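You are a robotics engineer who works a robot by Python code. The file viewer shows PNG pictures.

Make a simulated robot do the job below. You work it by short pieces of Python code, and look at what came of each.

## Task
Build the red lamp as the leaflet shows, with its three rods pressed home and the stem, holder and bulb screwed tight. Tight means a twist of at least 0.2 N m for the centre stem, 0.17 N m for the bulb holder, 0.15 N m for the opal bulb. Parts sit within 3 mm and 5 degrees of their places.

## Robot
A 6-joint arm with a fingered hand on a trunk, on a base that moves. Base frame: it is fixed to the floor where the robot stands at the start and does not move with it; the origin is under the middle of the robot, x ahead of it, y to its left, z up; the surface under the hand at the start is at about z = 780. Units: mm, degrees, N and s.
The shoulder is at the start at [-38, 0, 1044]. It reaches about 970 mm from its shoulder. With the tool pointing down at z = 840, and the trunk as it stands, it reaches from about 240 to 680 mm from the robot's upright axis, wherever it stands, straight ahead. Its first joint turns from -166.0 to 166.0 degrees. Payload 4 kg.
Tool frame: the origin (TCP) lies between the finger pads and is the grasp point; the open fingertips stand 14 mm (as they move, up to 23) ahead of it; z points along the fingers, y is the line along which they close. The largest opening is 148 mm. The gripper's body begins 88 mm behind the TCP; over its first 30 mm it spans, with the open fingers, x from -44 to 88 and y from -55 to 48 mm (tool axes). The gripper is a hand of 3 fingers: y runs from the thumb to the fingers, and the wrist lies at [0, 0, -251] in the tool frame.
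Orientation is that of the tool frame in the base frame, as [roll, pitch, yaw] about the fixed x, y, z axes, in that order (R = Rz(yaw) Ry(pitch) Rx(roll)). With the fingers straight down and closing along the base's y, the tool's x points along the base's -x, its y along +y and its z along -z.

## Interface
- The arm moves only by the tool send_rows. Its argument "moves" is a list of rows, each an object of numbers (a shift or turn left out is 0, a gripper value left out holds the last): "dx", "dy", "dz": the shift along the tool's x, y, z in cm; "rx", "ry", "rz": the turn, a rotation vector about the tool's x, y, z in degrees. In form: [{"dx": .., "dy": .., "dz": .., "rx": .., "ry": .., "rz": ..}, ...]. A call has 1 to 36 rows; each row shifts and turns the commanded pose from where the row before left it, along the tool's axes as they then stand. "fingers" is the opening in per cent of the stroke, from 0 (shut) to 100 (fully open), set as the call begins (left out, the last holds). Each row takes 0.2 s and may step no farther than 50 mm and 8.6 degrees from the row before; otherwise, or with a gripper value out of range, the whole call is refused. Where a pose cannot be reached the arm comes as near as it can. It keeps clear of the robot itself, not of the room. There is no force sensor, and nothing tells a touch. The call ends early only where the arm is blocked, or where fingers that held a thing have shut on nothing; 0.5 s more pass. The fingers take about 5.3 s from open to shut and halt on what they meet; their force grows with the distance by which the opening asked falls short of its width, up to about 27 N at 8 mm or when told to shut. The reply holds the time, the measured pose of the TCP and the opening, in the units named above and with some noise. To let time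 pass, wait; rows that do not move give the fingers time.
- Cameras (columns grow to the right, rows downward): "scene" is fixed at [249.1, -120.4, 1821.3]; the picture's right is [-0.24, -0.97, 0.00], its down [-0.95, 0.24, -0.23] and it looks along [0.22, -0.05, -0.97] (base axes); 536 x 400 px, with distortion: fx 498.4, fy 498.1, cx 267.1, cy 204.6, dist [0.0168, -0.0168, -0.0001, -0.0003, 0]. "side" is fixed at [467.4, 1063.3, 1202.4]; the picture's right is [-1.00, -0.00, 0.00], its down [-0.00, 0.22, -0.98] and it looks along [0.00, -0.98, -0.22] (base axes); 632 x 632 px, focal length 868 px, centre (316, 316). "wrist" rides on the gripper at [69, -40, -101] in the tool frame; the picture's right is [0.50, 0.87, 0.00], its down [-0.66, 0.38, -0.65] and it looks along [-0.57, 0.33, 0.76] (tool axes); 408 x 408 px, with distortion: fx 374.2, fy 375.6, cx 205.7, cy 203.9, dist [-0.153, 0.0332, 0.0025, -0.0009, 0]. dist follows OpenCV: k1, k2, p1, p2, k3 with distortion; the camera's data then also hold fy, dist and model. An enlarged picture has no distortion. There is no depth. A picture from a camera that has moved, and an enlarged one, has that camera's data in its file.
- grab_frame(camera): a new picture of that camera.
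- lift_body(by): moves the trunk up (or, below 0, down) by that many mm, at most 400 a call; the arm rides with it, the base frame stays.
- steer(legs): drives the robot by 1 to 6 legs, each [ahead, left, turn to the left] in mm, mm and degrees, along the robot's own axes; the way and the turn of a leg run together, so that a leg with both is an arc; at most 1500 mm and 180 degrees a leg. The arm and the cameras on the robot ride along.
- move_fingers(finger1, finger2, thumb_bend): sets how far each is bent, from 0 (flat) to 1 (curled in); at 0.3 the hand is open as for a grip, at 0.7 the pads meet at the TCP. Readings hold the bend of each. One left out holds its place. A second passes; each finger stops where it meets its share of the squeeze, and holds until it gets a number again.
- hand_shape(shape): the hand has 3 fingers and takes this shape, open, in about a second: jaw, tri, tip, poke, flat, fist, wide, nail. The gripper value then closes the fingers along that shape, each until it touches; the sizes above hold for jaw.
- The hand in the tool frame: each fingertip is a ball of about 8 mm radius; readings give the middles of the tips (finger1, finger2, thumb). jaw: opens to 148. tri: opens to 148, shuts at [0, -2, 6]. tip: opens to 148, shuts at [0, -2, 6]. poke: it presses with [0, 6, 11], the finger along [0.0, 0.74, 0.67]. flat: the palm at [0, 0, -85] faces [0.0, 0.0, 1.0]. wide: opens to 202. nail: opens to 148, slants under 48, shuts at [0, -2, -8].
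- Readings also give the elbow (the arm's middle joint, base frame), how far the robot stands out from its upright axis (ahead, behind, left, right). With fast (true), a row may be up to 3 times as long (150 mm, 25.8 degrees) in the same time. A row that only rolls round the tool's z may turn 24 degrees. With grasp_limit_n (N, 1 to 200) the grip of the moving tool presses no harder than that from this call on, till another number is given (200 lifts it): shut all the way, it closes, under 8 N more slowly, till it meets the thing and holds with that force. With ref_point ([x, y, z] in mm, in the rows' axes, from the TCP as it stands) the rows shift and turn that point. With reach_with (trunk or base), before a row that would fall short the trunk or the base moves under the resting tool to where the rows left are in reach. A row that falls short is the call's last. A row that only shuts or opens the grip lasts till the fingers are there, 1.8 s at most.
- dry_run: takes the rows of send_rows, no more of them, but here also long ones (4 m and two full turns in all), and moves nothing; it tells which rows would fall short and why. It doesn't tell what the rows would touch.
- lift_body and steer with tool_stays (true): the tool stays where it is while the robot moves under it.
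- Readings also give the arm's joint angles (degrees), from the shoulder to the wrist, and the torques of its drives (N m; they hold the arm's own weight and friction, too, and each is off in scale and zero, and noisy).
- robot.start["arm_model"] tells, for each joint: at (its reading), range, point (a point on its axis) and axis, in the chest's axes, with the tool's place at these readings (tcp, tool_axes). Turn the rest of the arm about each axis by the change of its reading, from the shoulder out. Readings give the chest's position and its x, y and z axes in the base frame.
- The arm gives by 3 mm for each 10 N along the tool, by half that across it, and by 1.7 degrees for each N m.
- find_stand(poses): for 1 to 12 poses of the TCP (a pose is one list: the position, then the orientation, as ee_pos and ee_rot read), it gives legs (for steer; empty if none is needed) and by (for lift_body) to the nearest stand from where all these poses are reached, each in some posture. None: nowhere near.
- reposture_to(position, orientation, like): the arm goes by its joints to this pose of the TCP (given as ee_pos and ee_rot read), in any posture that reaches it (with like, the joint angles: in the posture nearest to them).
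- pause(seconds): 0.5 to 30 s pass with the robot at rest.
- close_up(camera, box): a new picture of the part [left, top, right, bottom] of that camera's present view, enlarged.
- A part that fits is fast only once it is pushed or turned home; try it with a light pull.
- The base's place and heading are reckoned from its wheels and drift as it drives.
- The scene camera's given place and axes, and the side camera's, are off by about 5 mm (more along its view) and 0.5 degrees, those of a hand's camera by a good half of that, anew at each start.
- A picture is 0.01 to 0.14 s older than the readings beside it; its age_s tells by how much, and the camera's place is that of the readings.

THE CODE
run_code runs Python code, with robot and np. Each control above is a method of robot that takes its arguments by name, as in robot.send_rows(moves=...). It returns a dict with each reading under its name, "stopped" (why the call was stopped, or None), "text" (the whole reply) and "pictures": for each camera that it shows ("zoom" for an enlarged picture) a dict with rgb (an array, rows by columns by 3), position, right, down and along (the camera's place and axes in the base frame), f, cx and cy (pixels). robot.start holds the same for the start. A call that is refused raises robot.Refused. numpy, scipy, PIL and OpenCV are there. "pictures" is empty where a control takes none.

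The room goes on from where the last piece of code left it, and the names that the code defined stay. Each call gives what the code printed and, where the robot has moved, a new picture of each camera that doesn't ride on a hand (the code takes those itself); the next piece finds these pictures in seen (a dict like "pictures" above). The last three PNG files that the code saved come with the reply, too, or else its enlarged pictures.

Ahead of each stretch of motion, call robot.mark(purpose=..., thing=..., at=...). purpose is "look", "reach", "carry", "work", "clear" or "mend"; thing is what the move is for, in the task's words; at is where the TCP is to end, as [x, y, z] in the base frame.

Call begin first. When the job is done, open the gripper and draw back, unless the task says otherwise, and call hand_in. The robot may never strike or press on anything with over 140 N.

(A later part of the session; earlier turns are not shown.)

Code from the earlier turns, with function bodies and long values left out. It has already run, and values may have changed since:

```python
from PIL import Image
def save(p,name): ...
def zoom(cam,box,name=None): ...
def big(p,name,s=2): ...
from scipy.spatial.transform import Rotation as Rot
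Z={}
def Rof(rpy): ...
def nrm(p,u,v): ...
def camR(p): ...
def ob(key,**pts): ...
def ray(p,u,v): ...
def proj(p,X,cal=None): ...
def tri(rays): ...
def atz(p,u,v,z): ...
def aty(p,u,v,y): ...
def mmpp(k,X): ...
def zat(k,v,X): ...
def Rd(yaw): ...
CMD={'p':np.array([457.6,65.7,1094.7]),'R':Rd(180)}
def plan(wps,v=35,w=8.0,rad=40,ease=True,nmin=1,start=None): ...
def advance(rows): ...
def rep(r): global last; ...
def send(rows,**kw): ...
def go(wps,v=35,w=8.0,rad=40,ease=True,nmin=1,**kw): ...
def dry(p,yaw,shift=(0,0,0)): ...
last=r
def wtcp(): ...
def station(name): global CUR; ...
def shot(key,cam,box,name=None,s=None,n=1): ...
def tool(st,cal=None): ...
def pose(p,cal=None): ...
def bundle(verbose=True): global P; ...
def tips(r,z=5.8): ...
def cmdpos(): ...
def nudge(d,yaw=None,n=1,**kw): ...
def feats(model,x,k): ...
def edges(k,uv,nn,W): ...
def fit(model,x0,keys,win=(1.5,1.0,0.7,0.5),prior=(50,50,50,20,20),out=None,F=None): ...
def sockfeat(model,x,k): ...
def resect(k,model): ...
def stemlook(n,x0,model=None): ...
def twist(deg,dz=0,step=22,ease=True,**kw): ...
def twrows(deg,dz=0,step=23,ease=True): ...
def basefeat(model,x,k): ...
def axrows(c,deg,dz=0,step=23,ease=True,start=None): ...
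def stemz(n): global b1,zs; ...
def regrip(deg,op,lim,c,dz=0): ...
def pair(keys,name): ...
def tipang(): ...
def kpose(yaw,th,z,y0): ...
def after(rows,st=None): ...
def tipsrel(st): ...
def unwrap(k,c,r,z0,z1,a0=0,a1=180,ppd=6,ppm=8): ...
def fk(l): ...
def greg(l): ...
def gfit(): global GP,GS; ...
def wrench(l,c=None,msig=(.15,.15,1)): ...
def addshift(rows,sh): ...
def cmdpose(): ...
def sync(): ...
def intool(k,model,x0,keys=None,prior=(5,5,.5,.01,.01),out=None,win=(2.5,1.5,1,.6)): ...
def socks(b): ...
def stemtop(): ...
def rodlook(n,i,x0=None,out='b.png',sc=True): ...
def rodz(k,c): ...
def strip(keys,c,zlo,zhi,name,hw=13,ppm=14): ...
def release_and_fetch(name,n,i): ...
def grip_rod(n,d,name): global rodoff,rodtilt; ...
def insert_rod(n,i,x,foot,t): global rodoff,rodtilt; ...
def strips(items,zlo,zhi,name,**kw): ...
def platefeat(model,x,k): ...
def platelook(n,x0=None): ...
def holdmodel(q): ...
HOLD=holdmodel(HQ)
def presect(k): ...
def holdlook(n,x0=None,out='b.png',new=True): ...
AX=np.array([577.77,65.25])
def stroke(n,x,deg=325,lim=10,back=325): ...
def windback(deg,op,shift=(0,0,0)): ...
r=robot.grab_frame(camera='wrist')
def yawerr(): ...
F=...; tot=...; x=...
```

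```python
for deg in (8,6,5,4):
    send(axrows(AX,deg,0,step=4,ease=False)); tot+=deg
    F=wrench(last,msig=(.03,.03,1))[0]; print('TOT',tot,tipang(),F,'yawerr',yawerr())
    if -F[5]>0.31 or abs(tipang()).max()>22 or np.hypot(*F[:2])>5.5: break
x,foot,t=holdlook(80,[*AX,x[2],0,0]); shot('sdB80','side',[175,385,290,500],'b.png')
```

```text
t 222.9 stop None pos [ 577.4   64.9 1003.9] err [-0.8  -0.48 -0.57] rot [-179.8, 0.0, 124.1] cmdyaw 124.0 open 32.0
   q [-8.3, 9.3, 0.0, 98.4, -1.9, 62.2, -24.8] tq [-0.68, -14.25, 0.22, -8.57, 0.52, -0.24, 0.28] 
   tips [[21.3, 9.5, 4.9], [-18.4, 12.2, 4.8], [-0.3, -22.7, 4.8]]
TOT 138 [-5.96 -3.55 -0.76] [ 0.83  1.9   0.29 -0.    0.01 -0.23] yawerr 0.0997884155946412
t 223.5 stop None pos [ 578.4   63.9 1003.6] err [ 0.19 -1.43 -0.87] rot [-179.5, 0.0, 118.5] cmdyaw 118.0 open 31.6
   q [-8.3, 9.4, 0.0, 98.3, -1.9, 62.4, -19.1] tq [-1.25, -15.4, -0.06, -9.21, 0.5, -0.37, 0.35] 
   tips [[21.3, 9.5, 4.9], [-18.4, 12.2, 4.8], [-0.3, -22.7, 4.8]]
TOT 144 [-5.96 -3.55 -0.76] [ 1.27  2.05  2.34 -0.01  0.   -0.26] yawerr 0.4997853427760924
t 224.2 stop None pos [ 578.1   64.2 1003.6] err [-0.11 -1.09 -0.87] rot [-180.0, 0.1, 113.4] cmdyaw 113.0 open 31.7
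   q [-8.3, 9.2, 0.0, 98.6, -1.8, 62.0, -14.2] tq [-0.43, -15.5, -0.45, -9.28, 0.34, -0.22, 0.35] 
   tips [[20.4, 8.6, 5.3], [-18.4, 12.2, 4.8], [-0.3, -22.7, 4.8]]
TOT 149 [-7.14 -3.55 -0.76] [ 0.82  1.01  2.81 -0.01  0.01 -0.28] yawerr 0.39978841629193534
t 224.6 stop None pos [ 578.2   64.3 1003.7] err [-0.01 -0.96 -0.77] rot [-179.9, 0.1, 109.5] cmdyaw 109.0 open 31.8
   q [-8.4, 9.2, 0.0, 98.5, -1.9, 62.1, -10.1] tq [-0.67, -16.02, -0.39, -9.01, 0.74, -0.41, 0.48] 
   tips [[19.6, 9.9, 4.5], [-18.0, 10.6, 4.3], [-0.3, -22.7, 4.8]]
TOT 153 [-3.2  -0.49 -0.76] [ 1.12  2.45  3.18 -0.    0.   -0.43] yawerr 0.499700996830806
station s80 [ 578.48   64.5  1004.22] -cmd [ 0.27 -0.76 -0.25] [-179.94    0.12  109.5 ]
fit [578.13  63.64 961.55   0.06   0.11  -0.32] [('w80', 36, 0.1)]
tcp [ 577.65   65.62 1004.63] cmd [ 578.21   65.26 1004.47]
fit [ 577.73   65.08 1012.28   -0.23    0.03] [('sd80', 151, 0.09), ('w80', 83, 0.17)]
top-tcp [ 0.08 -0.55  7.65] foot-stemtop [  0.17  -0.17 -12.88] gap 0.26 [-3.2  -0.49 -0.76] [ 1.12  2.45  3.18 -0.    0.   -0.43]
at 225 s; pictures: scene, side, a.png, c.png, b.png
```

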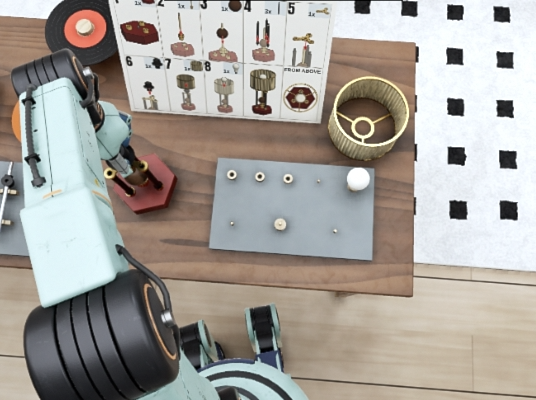

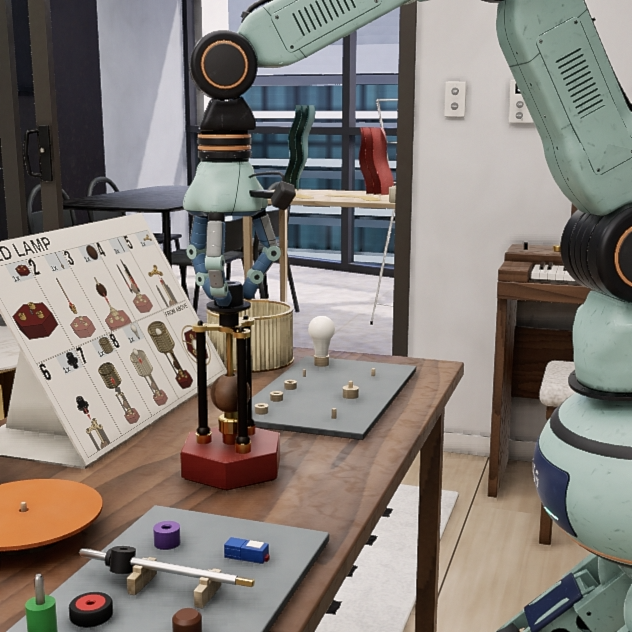

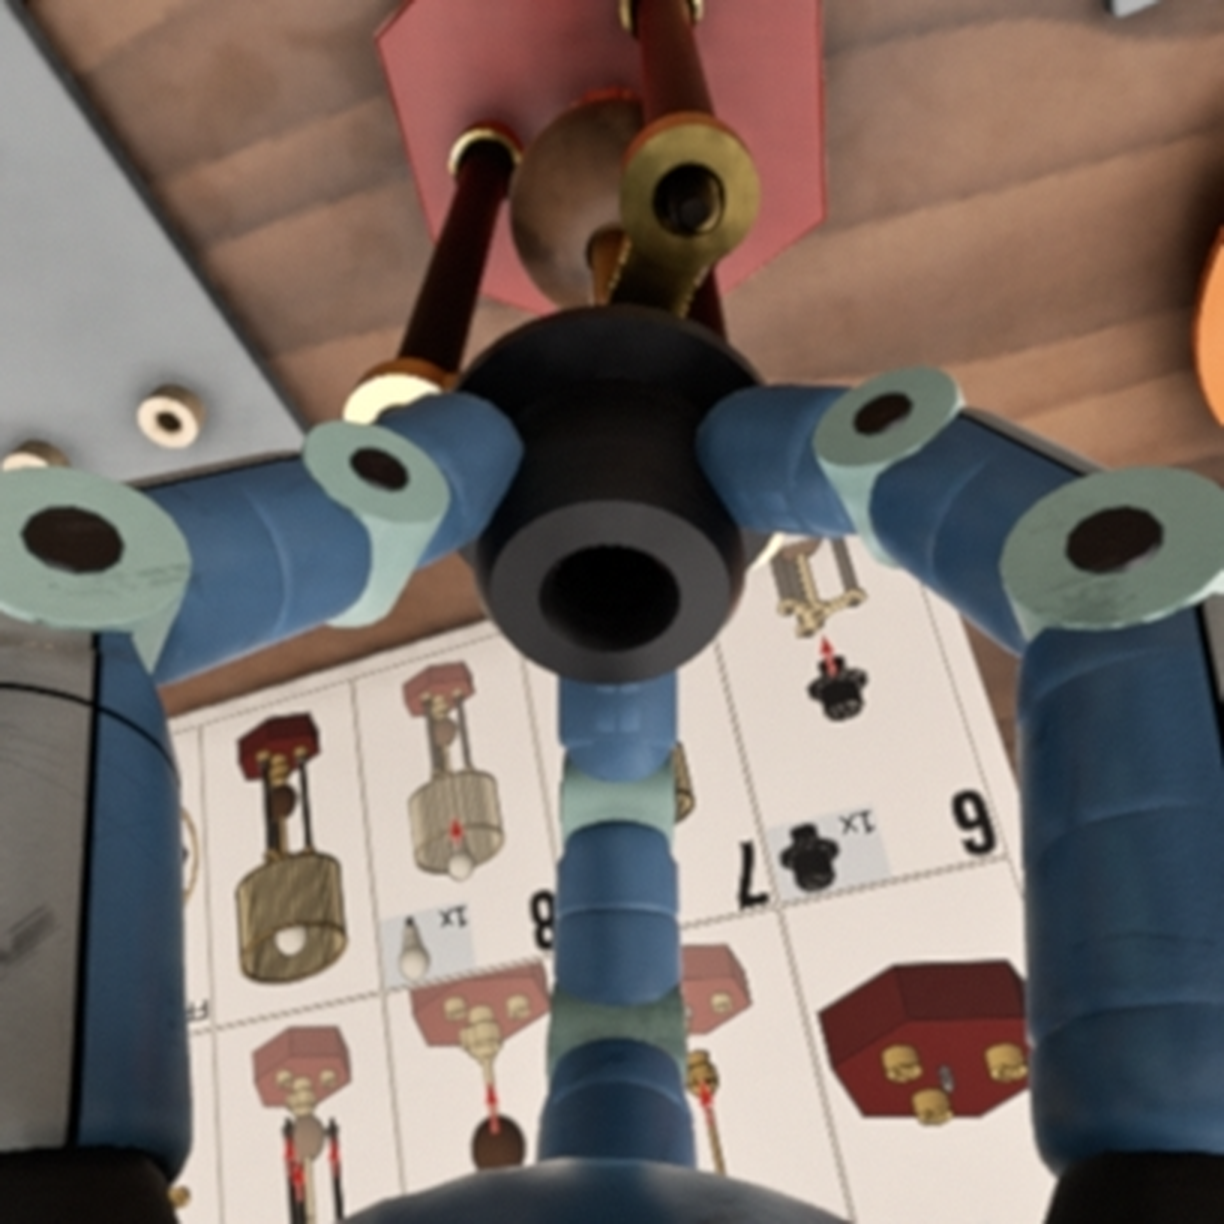

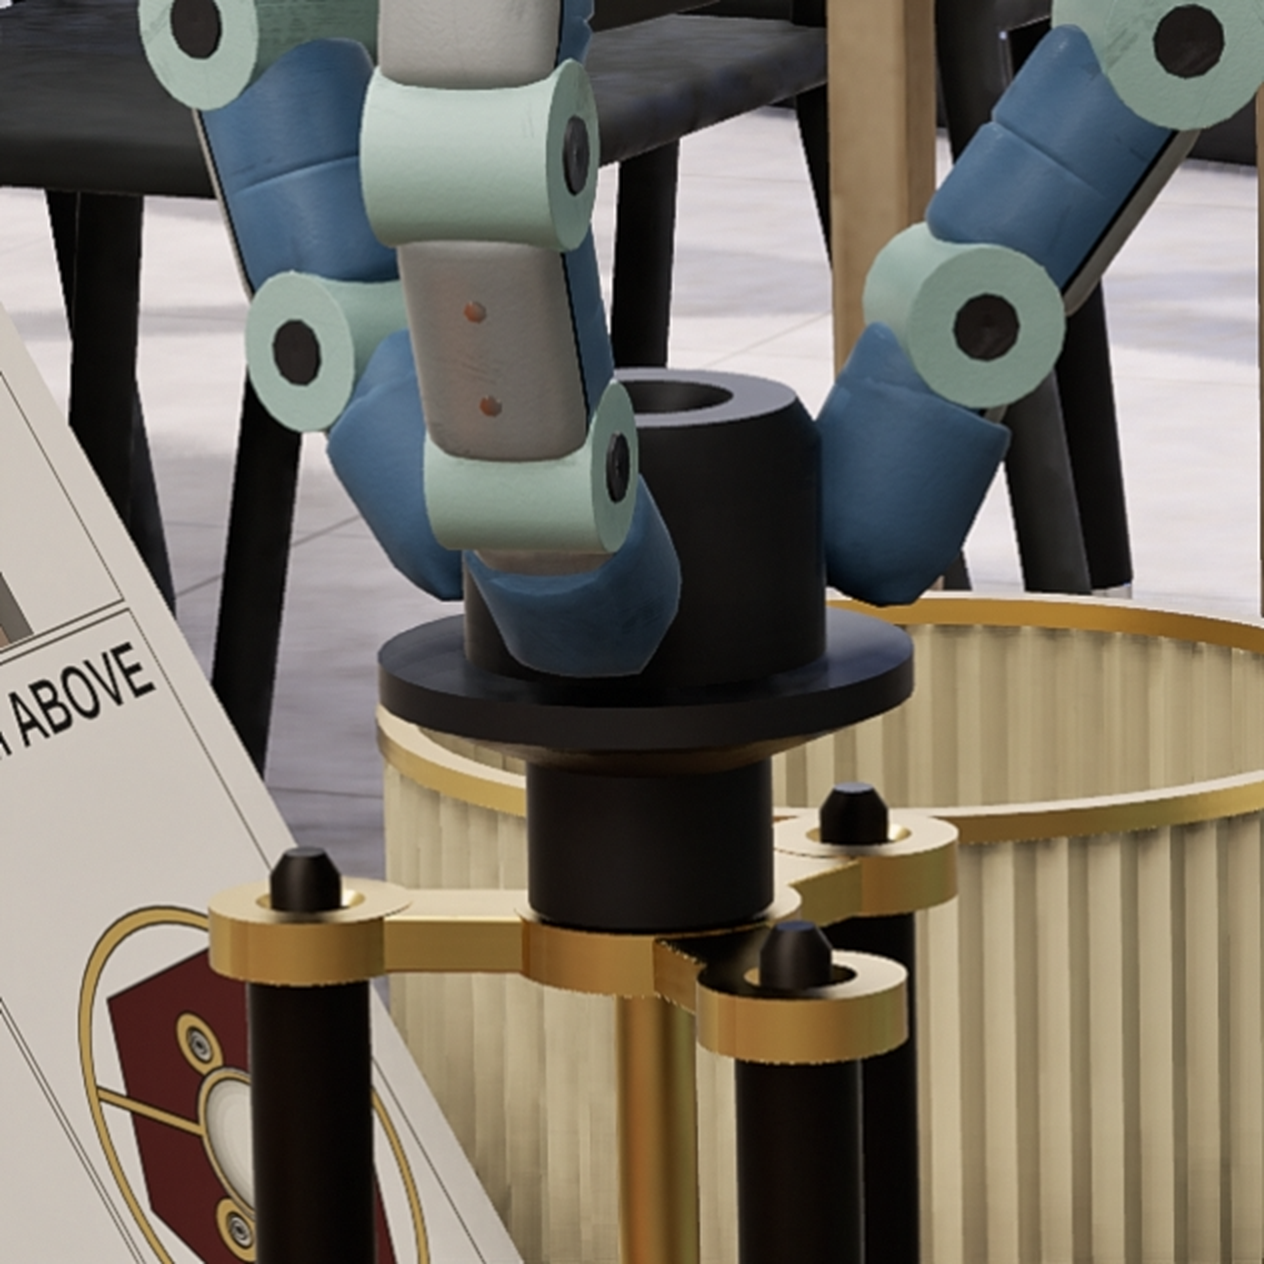

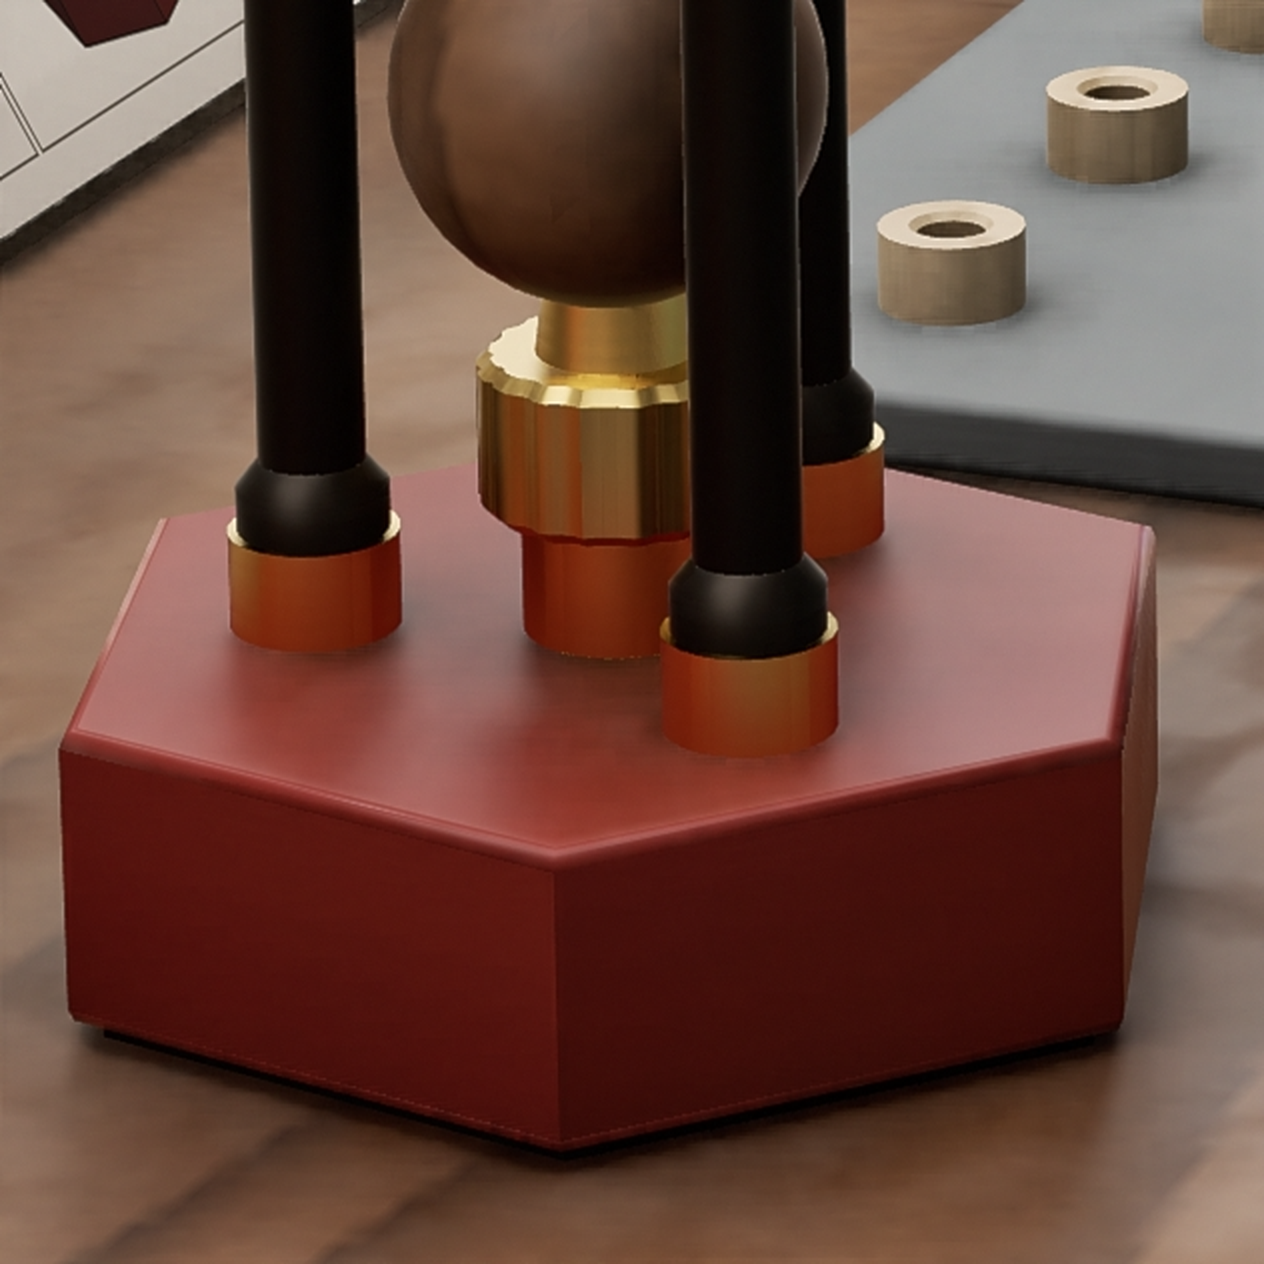

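```python
HT=np.array([*AX,1012.3])
shot('sdS','side',[195,280,310,395],'a.png',n=3); shot('scS','scene',[300,65,430,165],'b.png',n=3)
print([(k,Z[k]['cam'],Z[k].get('st')) for k in list(Z)[:40]])
im=robot.start['pictures']['side']['rgb']; print(robot.start['ee_pos'],robot.start['ee_rot'],robot.start['opening'],robot.start['fingertips'])
Image.fromarray(im.astype(np.uint8)).resize((1264,1264),Image.LANCZOS).save('c.png')
```

```text
[('sd_base', 'side', None), ('sd_parts', 'side', None), ('sc_parts', 'scene', None), ('sc_base', 'scene', None), ('sc_shade', 'scene', None), ('w0_base', 'wrist', 's0'), ('sd_hand0', 'side', 's0'), ('sc_rods', 'scene', None), ('sc_stem', 'scene', None), ('sc_low', 'scene', None), ('sc_all', 'scene', None), ('sd_all', 'side', None), ('sc_base1', 'scene', None), ('sd_hand1', 'side', 's1'), ('sd_shade', 'side', None), ('w1_all', 'wrist', 's2'), ('sd_hand2', 'side', 's2'), ('w3_all', 'wrist', 's3'), ('sd_hand3', 'side', 's3'), ('w3_z', 'wrist', 's3'), ('sd_hand4', 'side', 's4'), ('w4_z', 'wrist', 's4'), ('sd_hand5', 'side', 's5'), ('w5_all', 'wrist', 's5'), ('sd6', 'side', 's6'), ('w6_all', 'wrist', 's6'), ('sc6', 'scene', 's6'), ('sd6b', 'side', 's6'), ('sd7', 'side', 's7'), ('sd7b', 'side', 's7'), ('w7_all', 'wrist', 's7'), ('sc7', 'scene', 's7'), ('sd8', 'side', 's8'), ('sd8b', 'side', 's8'), ('w8', 'wrist', 's8'), ('sc8', 'scene', 's8'), ('sd9', 'side', 's9'), ('sd9b', 'side', 's9'), ('w9', 'wrist', 's9'), ('sc9', 'scene', 's9')]
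[457.5, 64.9, 1094.7] [180.0, 0.0, 179.9] 147.9 [[71.1, 41.5, 5.7], [-71.8, 41.3, 6.3], [-0.1, -82.8, 5.8]]
at 225 s; pictures: a.png, b.png, c.png
```

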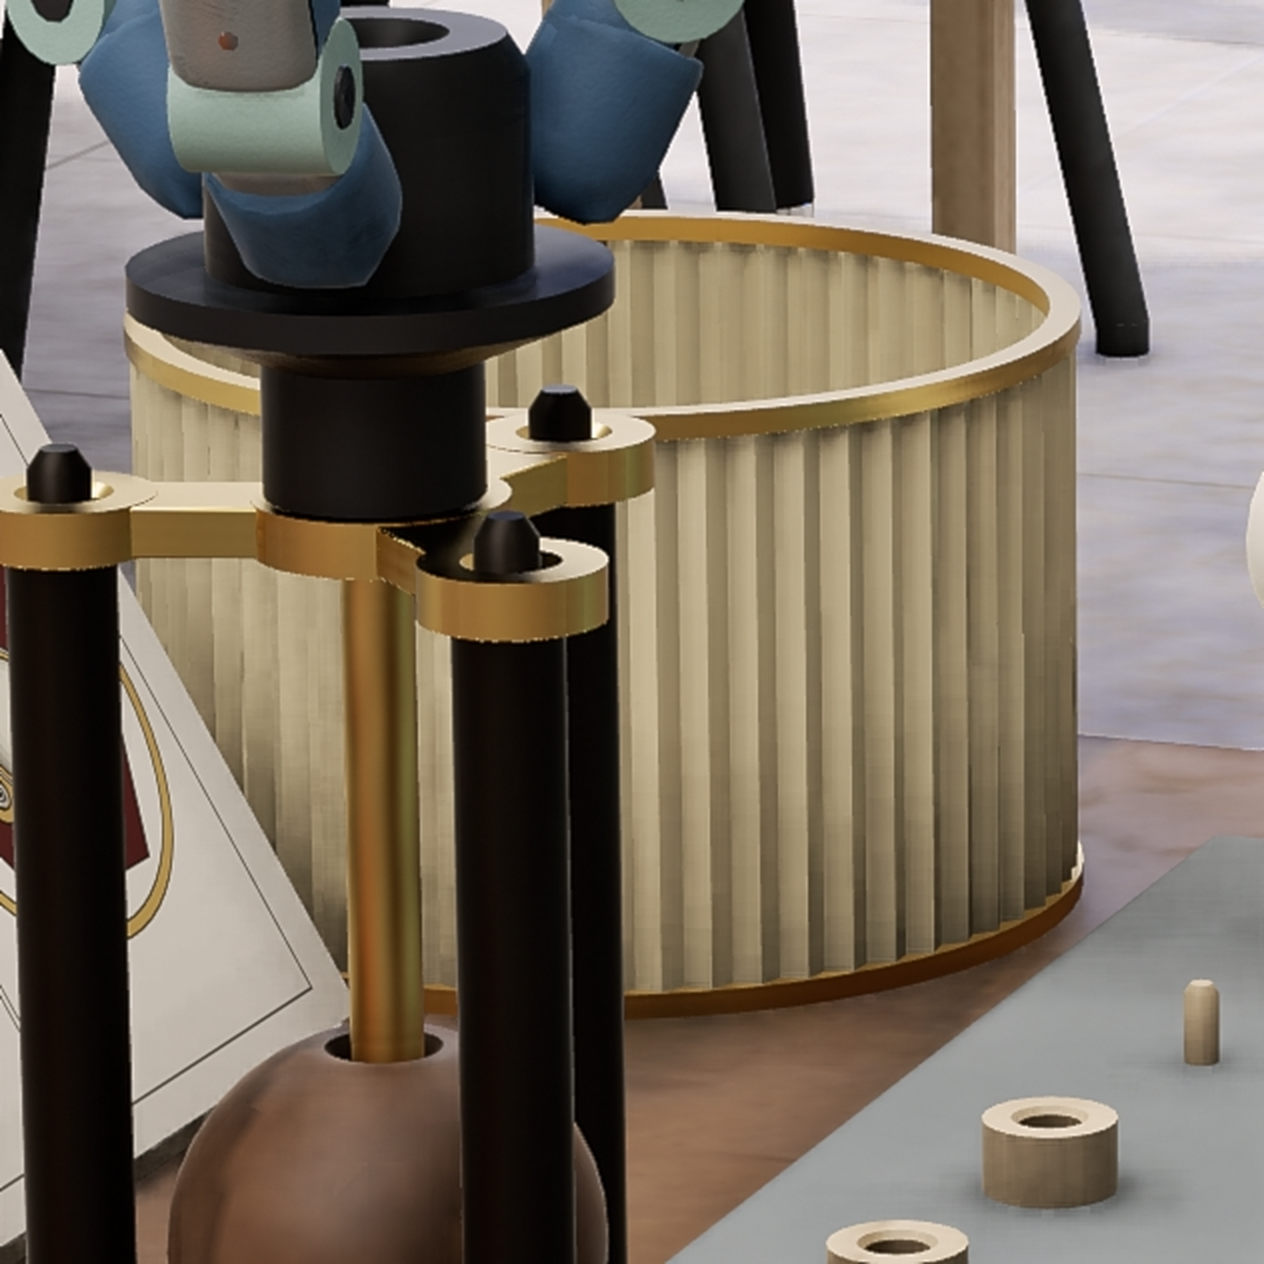

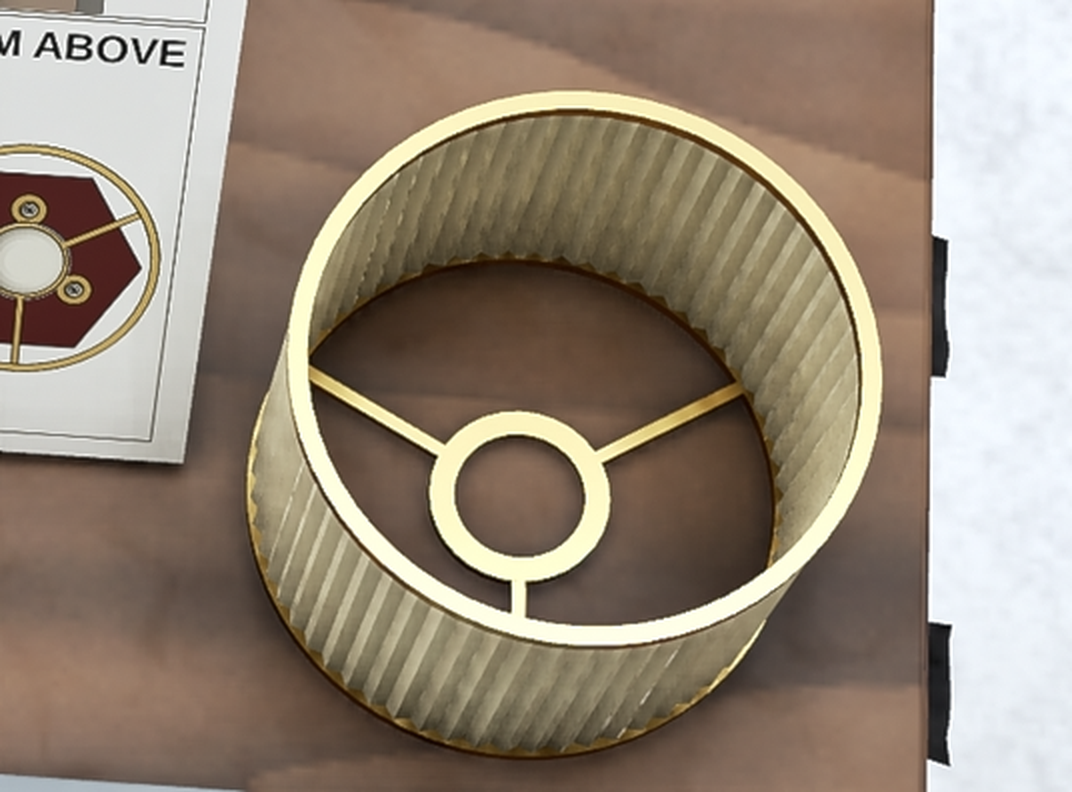

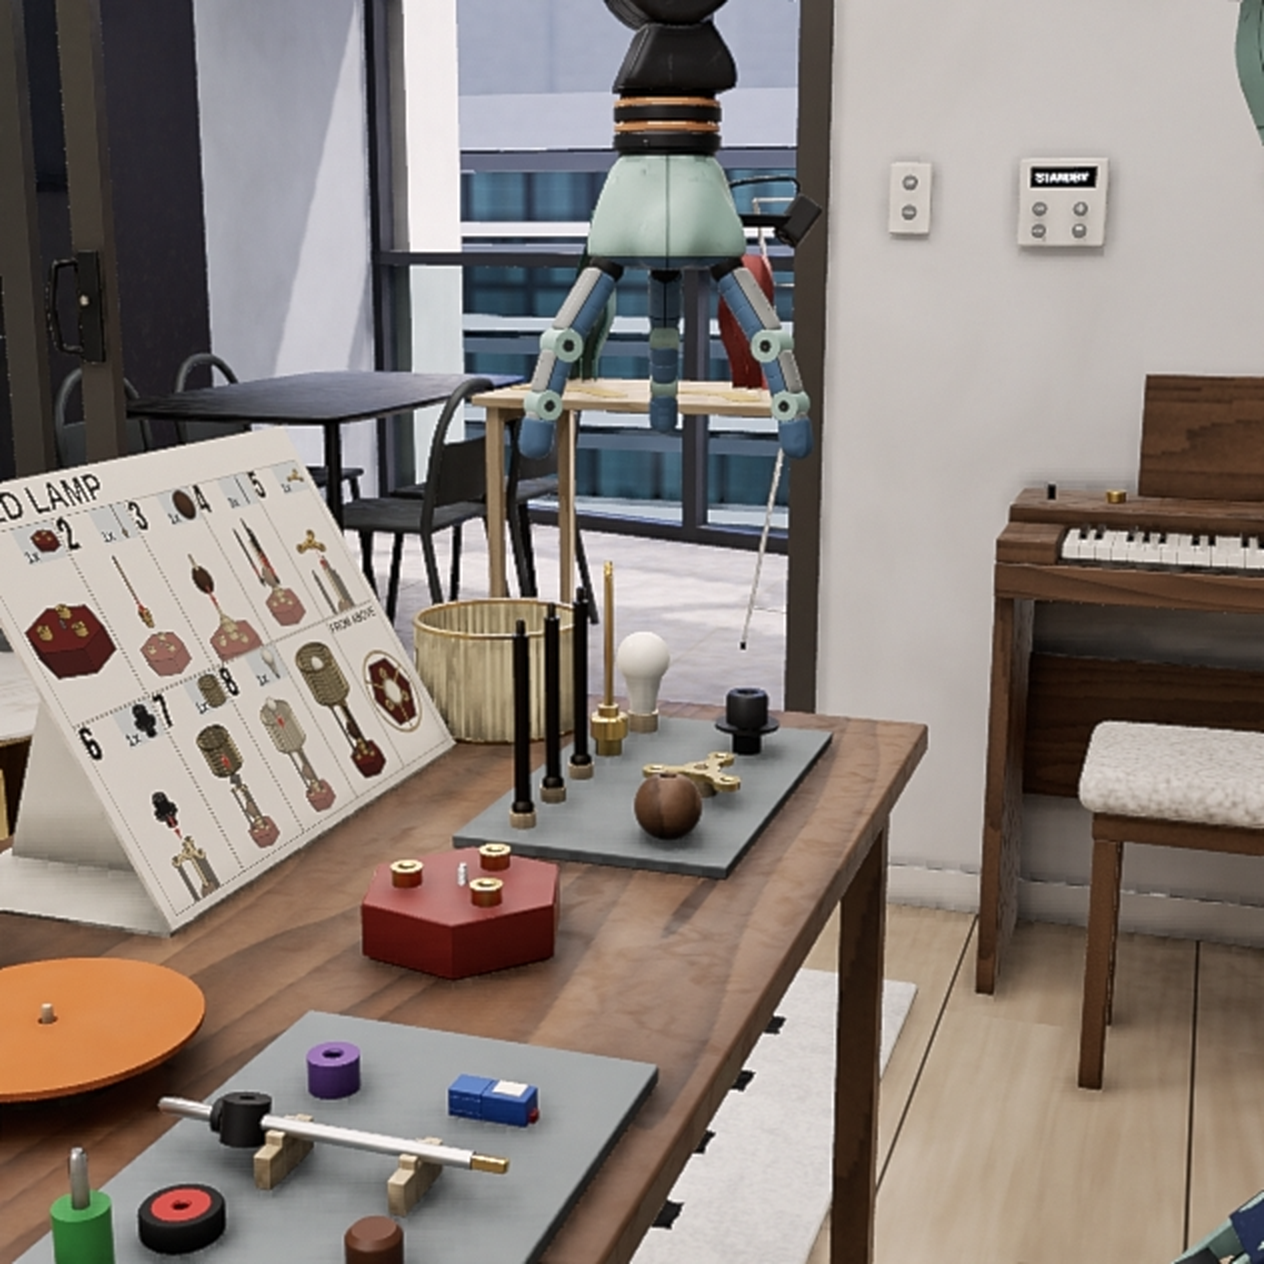

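```python
p=Z['sd_hand0']; Image.fromarray(p['rgb'].astype(np.uint8)).resize((1264,1264),Image.LANCZOS).save('a.png')
def shademodel(q):
    ro,ri,hh,H,r1,r2,hr=q
    return [('circ',ro,0,95,265,'sc si'),('circ',ro,0,-80,80,'sc wr'),('circ',ri,0,-80,80,'sc si wr'),('circ',ri,0,100,260,'sc si wr'),('circ',ro,hh,-80,80,'si'),('circ',ro,H,-80,80,'sc si'),('circ',r1,hr,0,350,'sc wr'),('circ',r2,hr,0,350,'sc wr')]
q0=[77,72,-4,-93,17.5,26,-89]
r=fit(None,[595,-422,873,0,0,*q0],['sdS','scS','sd_shade','sdT64'],win=(3,2,1,.6,.5),prior=(50,50,50,.01,.01,*[10]*7),F=lambda m,x,k:feats(shademodel(x[5:]),x[:5],k),out='b.png'); SQ=r[5:]; sh=r[:5]
r=fit(None,r,['sdS','scS'],win=(.6,.5),prior=(50,50,50,.01,.01,*[10]*7),F=lambda m,x,k:feats(shademodel(x[5:]),x[:5],k),out='b.png')
zr=sh[2]+SQ[-1]
for uv in [(312,374),(441,452),(740,388),(600,457),(519,615),(519,584)]:
    q=atz('scS',uv,zr) if True else None; print(q, np.degrees(np.arctan2(q[1]-sh[1],q[0]-sh[0])))
```

```text
fit [ 594.69 -421.34  874.3     0.      0.     76.04   70.96   -4.34  -93.92   18.21   25.16  -91.42] [('sdS', 36, 0.18), ('scS', 157, 0.01), ('sd_shade', 39, 0.16), ('sdT64', 39, 0.16)]
fit [ 594.63 -421.29  874.42    0.      0.     76.04   70.94   -4.58  -94.01   18.21   25.15  -91.39] [('sdS', 35, 0.15), ('scS', 157, 0.0)]
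Traceback (most recent call last):
  File "code90", line 10, in <module>
    q=atz('scS',uv,zr) if True else None; print(q, np.degrees(np.arctan2(q[1]-sh[1],q[0]-sh[0])))
      ~~~^^^^^^^^^^^^^
TypeError: atz() missing 1 required positional argument: 'z'
at 225 s; pictures: a.png, b.png
```

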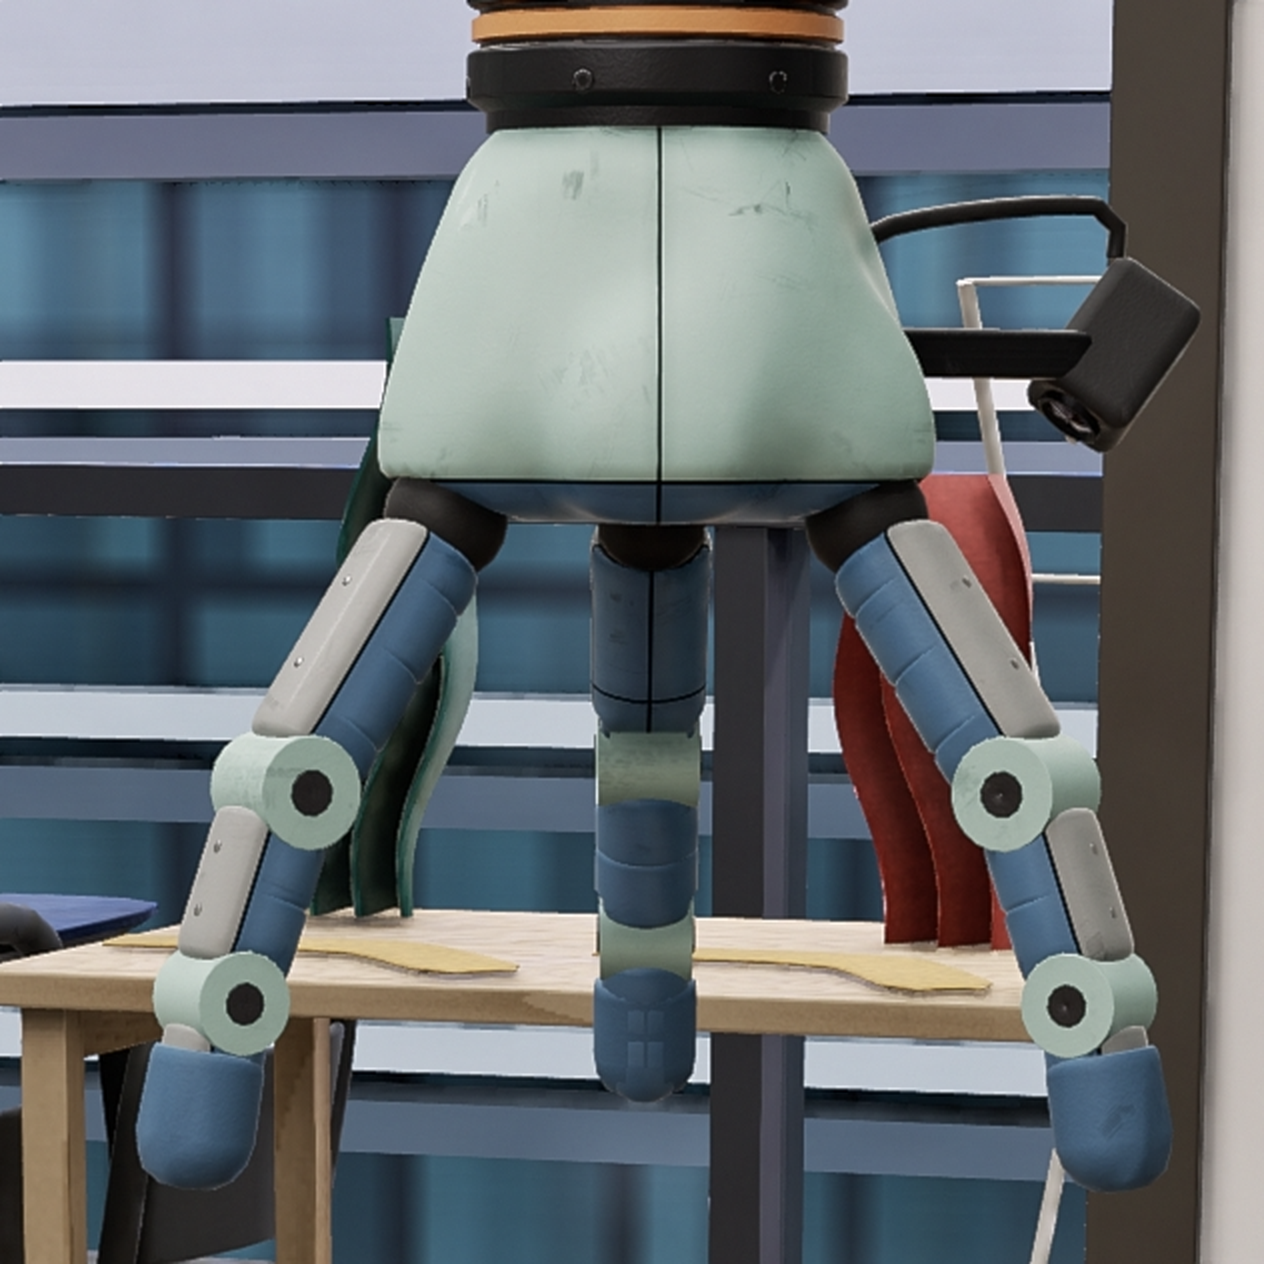

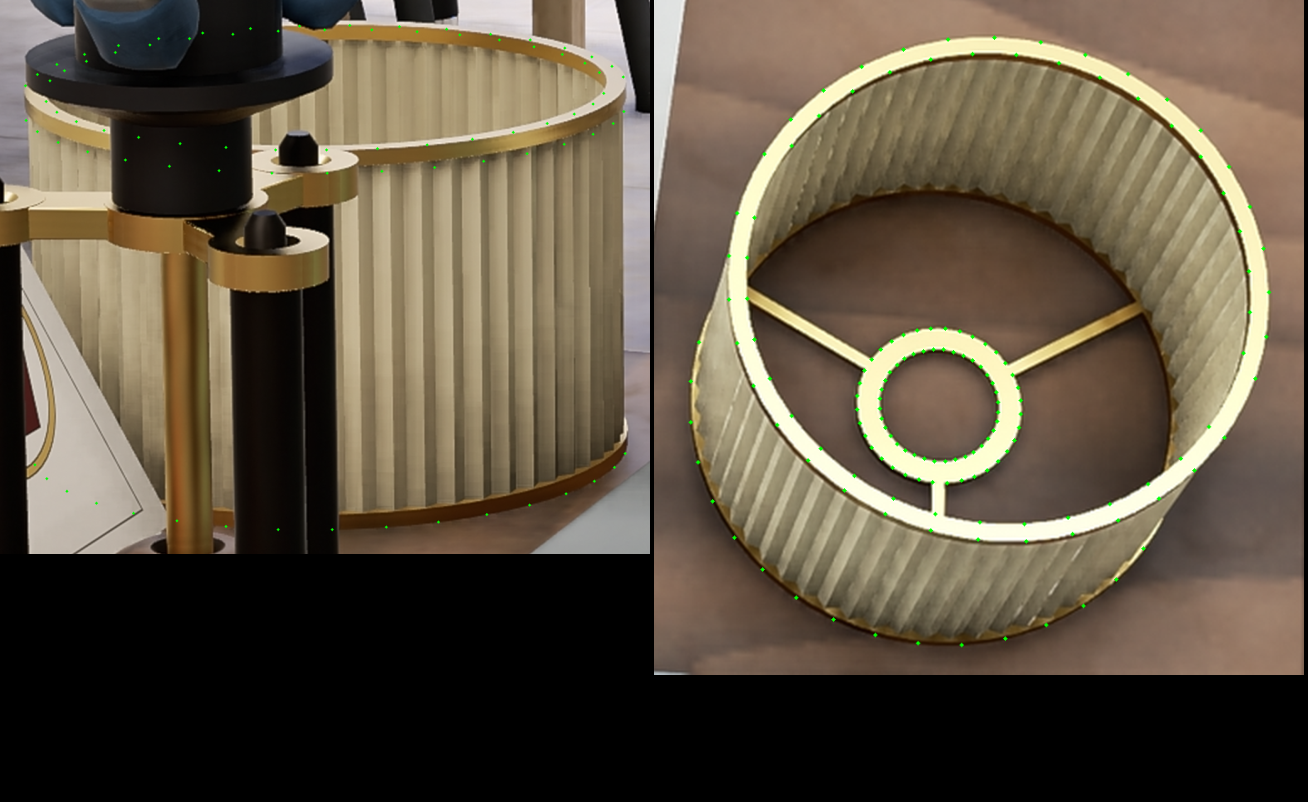

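```python
q0=[76,71,-4,-97,18.2,25.1,-94]
FS=lambda m,x,k:feats(shademodel(x[5:]),x[:5],k)
r=fit(None,[593.8,-420.5,877.5,0,0,*q0],['sdS','scS','sd_shade','sdT64'],win=(3,2,1.5,1,.6,.5),prior=(50,50,50,2,2,*[10]*7),F=FS,out='b.png'); SQ=r[5:]; sh=r[:5]
zr=sh[2]+SQ[-1]
cc=sh[:3]+SQ[-1]*np.r_[np.tan(np.radians(sh[3:])),1]; print(cc)
for uv in [(312,374),(441,452),(740,388),(600,457),(519,615),(519,584)]:
    q=atz('scS',*uv,zr); print(q, np.degrees(np.arctan2(q[1]-cc[1],q[0]-cc[0])))
```

```text
fit [ 594.27 -420.86  875.7     0.05    0.06   75.93   70.85   -0.03  -95.11   18.19   25.11  -91.37] [('sdS', 55, 0.06), ('scS', 157, 0.01), ('sd_shade', 62, 0.06), ('sdT64', 58, 0.06)]
[ 594.19 -420.96  784.33]
[ 642.9  -374.65  784.33] 43.5455839565821
[ 611.79 -403.35  784.33] 44.99873355402992
[ 610.05 -489.86  784.33] -77.03460783429827
[ 599.71 -445.98  784.33] -77.55626097312974
[ 560.44 -411.07  784.33] 163.68033378757644
[ 569.14 -413.6   784.33] 163.63796045243456
at 225 s; pictures: none, as the robot has not moved
```

```python
def shademodel(q):
    ro,ri,hh,H,r1,r2,hr=q
    return [('circ',ro,0,95,265,'sc si'),('circ',ro,0,-80,80,'sc wr si'),('circ',ri,0,-80,80,'sc si wr'),('circ',ri,0,100,260,'sc si wr'),('circ',ro,hh,-80,80,'si'),('circ',ro,H,-80,80,'sc si'),('circ',r1,hr,0,350,'sc wr'),('circ',r2,hr,0,350,'sc wr')]
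r=fit(None,[594.27,-420.86,875.7,0,0,75.93,70.85,-4,-95.1,18.19,25.11,-91.37],['sdS','scS','sd_shade','sdT64'],win=(1,.6,.5),prior=(50,50,50,2,2,*[10]*7),F=FS); SQ=r[5:]; sh=r[:5]; SHADE=shademodel(SQ)
fit(SHADE,sh,['sd_shade','scS'],win=(.5,),out='b.png')
for yw in (15,45,75,105,135,165):
    print(yw, dry([sh[0],sh[1],870],yw))
```

```text
fit [ 594.28 -420.86  875.68    0.06    0.07   75.93   70.85   -4.01  -95.1    18.2    25.12  -91.4 ] [('sdS', 67, 0.05), ('scS', 157, 0.02), ('sd_shade', 73, 0.06), ('sdT64', 71, 0.06)]
fit [ 594.23 -420.86  875.68    0.03    0.06] [('sd_shade', 73, 0.05), ('scS', 157, 0.04)]
15 {'stopped': None, 'text': 'every row is in reach\nfingertips at the last pose, as now bent (base frame): [[614.0, -426.0, 865.0], [578.0, -436.0, 865.0], [587.0, -400.0, 865.0]]', 'every row is in reach': '', 'fingertips at the last pose, as now bent (base frame)': [[614.0, -426.0, 865.0], [578.0, -436.0, 865.0], [587.0, -400.0, 865.0]], 'pictures': {}}
45 {'stopped': None, 'text': 'every row is in reach\nfingertips at the last pose, as now bent (base frame): [[613.0, -415.0, 865.0], [588.0, -441.0, 865.0], [577.0, -405.0, 865.0]]', 'every row is in reach': '', 'fingertips at the last pose, as now bent (base frame)': [[613.0, -415.0, 865.0], [588.0, -441.0, 865.0], [577.0, -405.0, 865.0]], 'pictures': {}}
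75 {'stopped': None, 'text': 'every row is in reach\nfingertips at the last pose, as now bent (base frame): [[607.0, -405.0, 865.0], [599.0, -441.0, 865.0], [571.0, -415.0, 865.0]]', 'every row is in reach': '', 'fingertips at the last pose, as now bent (base frame)': [[607.0, -405.0, 865.0], [599.0, -441.0, 865.0], [571.0, -415.0, 865.0]], 'pictures': {}}
105 {'stopped': None, 'text': 'every row is in reach\nfingertips at the last pose, as now bent (base frame): [[597.0, -400.0, 865.0], [608.0, -435.0, 865.0], [571.0, -426.0, 865.0]]', 'every row is in reach': '', 'fingertips at the last pose, as now bent (base frame)': [[597.0, -400.0, 865.0], [608.0, -435.0, 865.0], [571.0, -426.0, 865.0]], 'pictures': {}}
135 {'stopped': None, 'text': 'every row is in reach\nfingertips at the last pose, as now bent (base frame): [[586.0, -400.0, 865.0], [613.0, -426.0, 865.0], [577.0, -436.0, 865.0]]', 'every row is in reach': '', 'fingertips at the last pose, as now bent (base frame)': [[586.0, -400.0, 865.0], [613.0, -426.0, 865.0], [577.0, -436.0, 865.0]], 'pictures': {}}
165 {'stopped': None, 'text': 'every row is in reach\nfingertips at the last pose, as now bent (base frame): [[577.0, -406.0, 865.0], [613.0, -415.0, 865.0], [587.0, -442.0, 865.0]]', 'every row is in reach': '', 'fingertips at the last pose, as now bent (base frame)': [[577.0, -406.0, 865.0], [613.0, -415.0, 865.0], [587.0, -442.0, 865.0]], 'pictures': {}}
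at 225 s; pictures: scene, side, b.png
```

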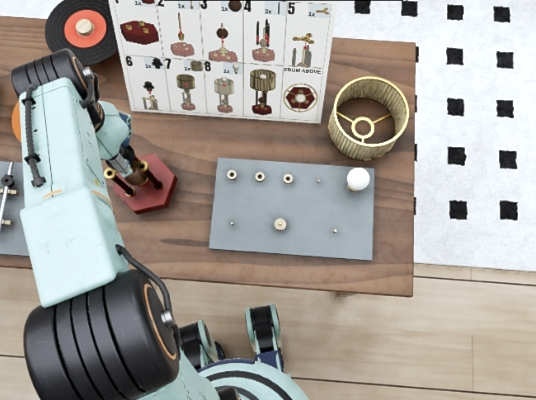

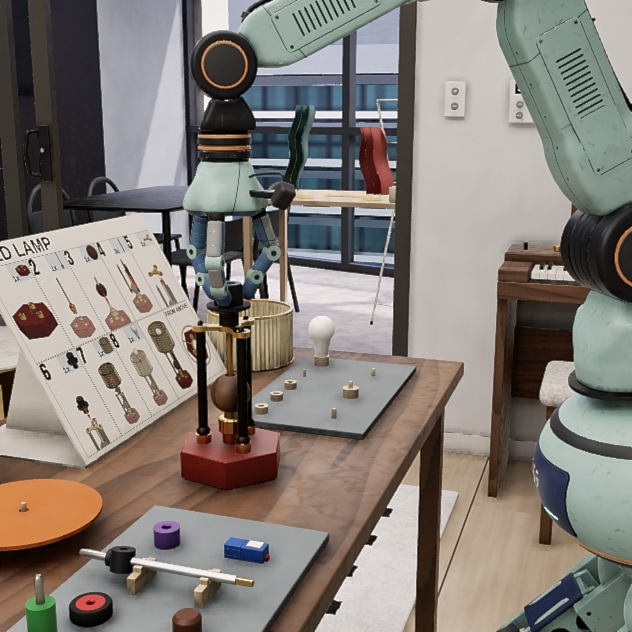

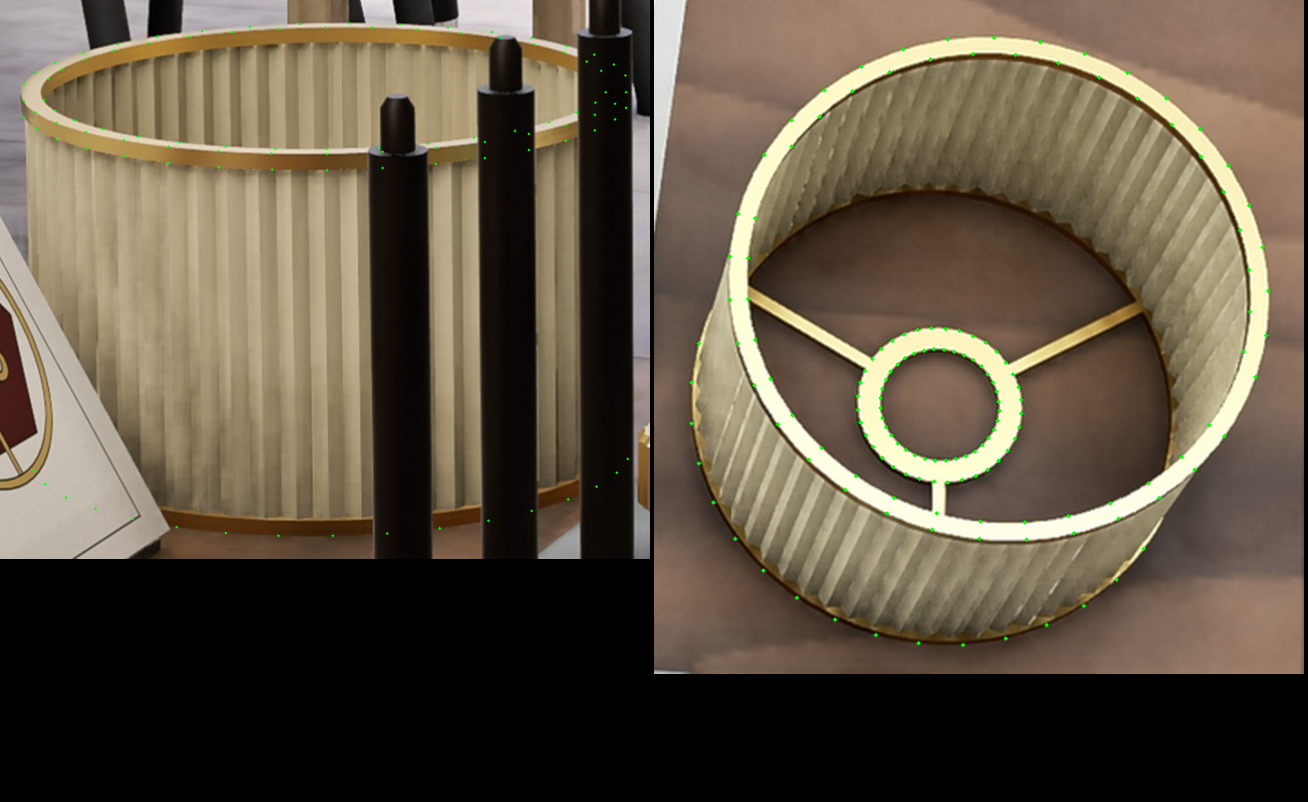

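```python
robot.mark(purpose='clear',thing='bulb holder',at=[float(AX[0]),float(AX[1]),1045])
send([{'dx':0}],fingers=30)
if last['opening']>39:
    sync()
    robot.mark(purpose='reach',thing='shade',at=[float(sh[0]),float(sh[1]),872])
    go([([AX[0],AX[1],1052],None),([sh[0],sh[1]+70,1020],130),([sh[0],sh[1],950],133.4),([sh[0],sh[1],906],None)],v=36,rad=28,fingers=100)
    rep(robot.hand_shape(shape='wide')); print(last['text'])
    station('s81'); shot('w81','wrist',[0,0,408,408],'a.png'); shot('sd81','side',[165,205,335,375],'c.png')
    shot('sdH81','side',[175,250,280,355],n=2); shot('scH81','scene',[70,115,177,202],n=2)
    hx=fit(HOLD,[*HT,0,0],['sdH81','scH81'],win=(1.5,1,.6,.5))
    xx=fit(SHADE,sh,['w81'],win=(3,2,1,.6),prior=(50,50,.5,.1,.1),out='b.png'); d=xx[:3]-tool('s81')[0]; print('shade top - tcp',d)
```

```text
t 225.6 stop None pos [ 578.    67.3 1005.6] err [-0.21  2.04  1.13] rot [-179.9, 0.1, 109.0] cmdyaw 109.0 open 45.6
   q [-8.4, 9.2, 0.0, 98.4, -1.8, 62.2, -9.6] tq [0.19, -14.58, -0.41, -7.3, -0.04, -0.04, 0.11] 
   tips [[26.0, 14.7, 5.8], [-26.3, 15.1, 6.7], [0.0, -29.5, 5.8]]
sync [0.26 0.27 0.16]
t 230.1 stop None pos [ 590.9 -419.4  905.9] err [-3.38  1.46 -0.1 ] rot [179.9, -0.2, 133.1] cmdyaw 133.4 open 148.1
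   q [42.5, 42.7, 0.0, 61.9, 7.6, 68.0, -87.7] tq [3.03, -22.84, -0.1, -7.01, -0.01, -0.03, 0.09] 
   tips [[71.6, 41.1, 5.5], [-71.5, 41.3, 5.5], [-0.1, -82.1, 6.0]]
t 231.0 stop None pos [ 590.9 -419.4  906.2] err [-3.38  1.46  0.2 ] rot [180.0, -0.2, 133.1] cmdyaw 133.4 open 201.9
   q [42.4, 42.6, 0.0, 61.9, 7.6, 68.0, -87.7] tq [3.22, -21.95, 0.1, -7.92, -0.02, 0.0, 0.03] 
   tips [[94.7, 55.1, -10.7], [-94.8, 54.5, -10.5], [-0.4, -108.7, -13.4]]
time: 231.0
ee_pos: [590.9, -419.4, 906.2]
ee_rot: [180.0, -0.2, 133.1]
opening: 201.9
shape: wide
bend: [0.05, 0.05, 0.0]
fingertips: [[94.7, 55.1, -10.7], [-94.8, 54.5, -10.5], [-0.4, -108.7, -13.4]]
joint angles: [42.4, 42.6, 0.0, 61.9, 7.6, 68.0, -87.7]
joint torques: [3.22, -21.95, 0.1, -7.92, -0.02, 0.0, 0.03]
elbow: [350.1, -185.6, 1253.7]
trunk travel left (down, up): [-195.0, 122.0]
robot x, y, heading: [137.3, -2.7, -0.1]
stands out: [570.0, 310.0, 360.0, 508.0]
chest position: [69.0, 0.4, 1049.7]
chest axes: [[0.9835, 0.0046, -0.1807], [-0.0047, 1.0, 0.0], [0.1807, 0.0009, 0.9835]]
station s81 [ 592.02 -418.86  906.45] -cmd [-2.26  2.    0.45] [179.94  -0.18 133.07]
fit [ 577.83   65.4  1012.39   -0.04    0.08] [('sdH81', 185, 0.04), ('scH81', 102, 0.03)]
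fit [ 591.26 -420.02  875.72    0.06    0.07] [('w81', 10, 0.11)]
shade top - tcp [ -0.75  -1.16 -30.73]
at 231 s; pictures: scene, side, a.png, c.png, b.png
```

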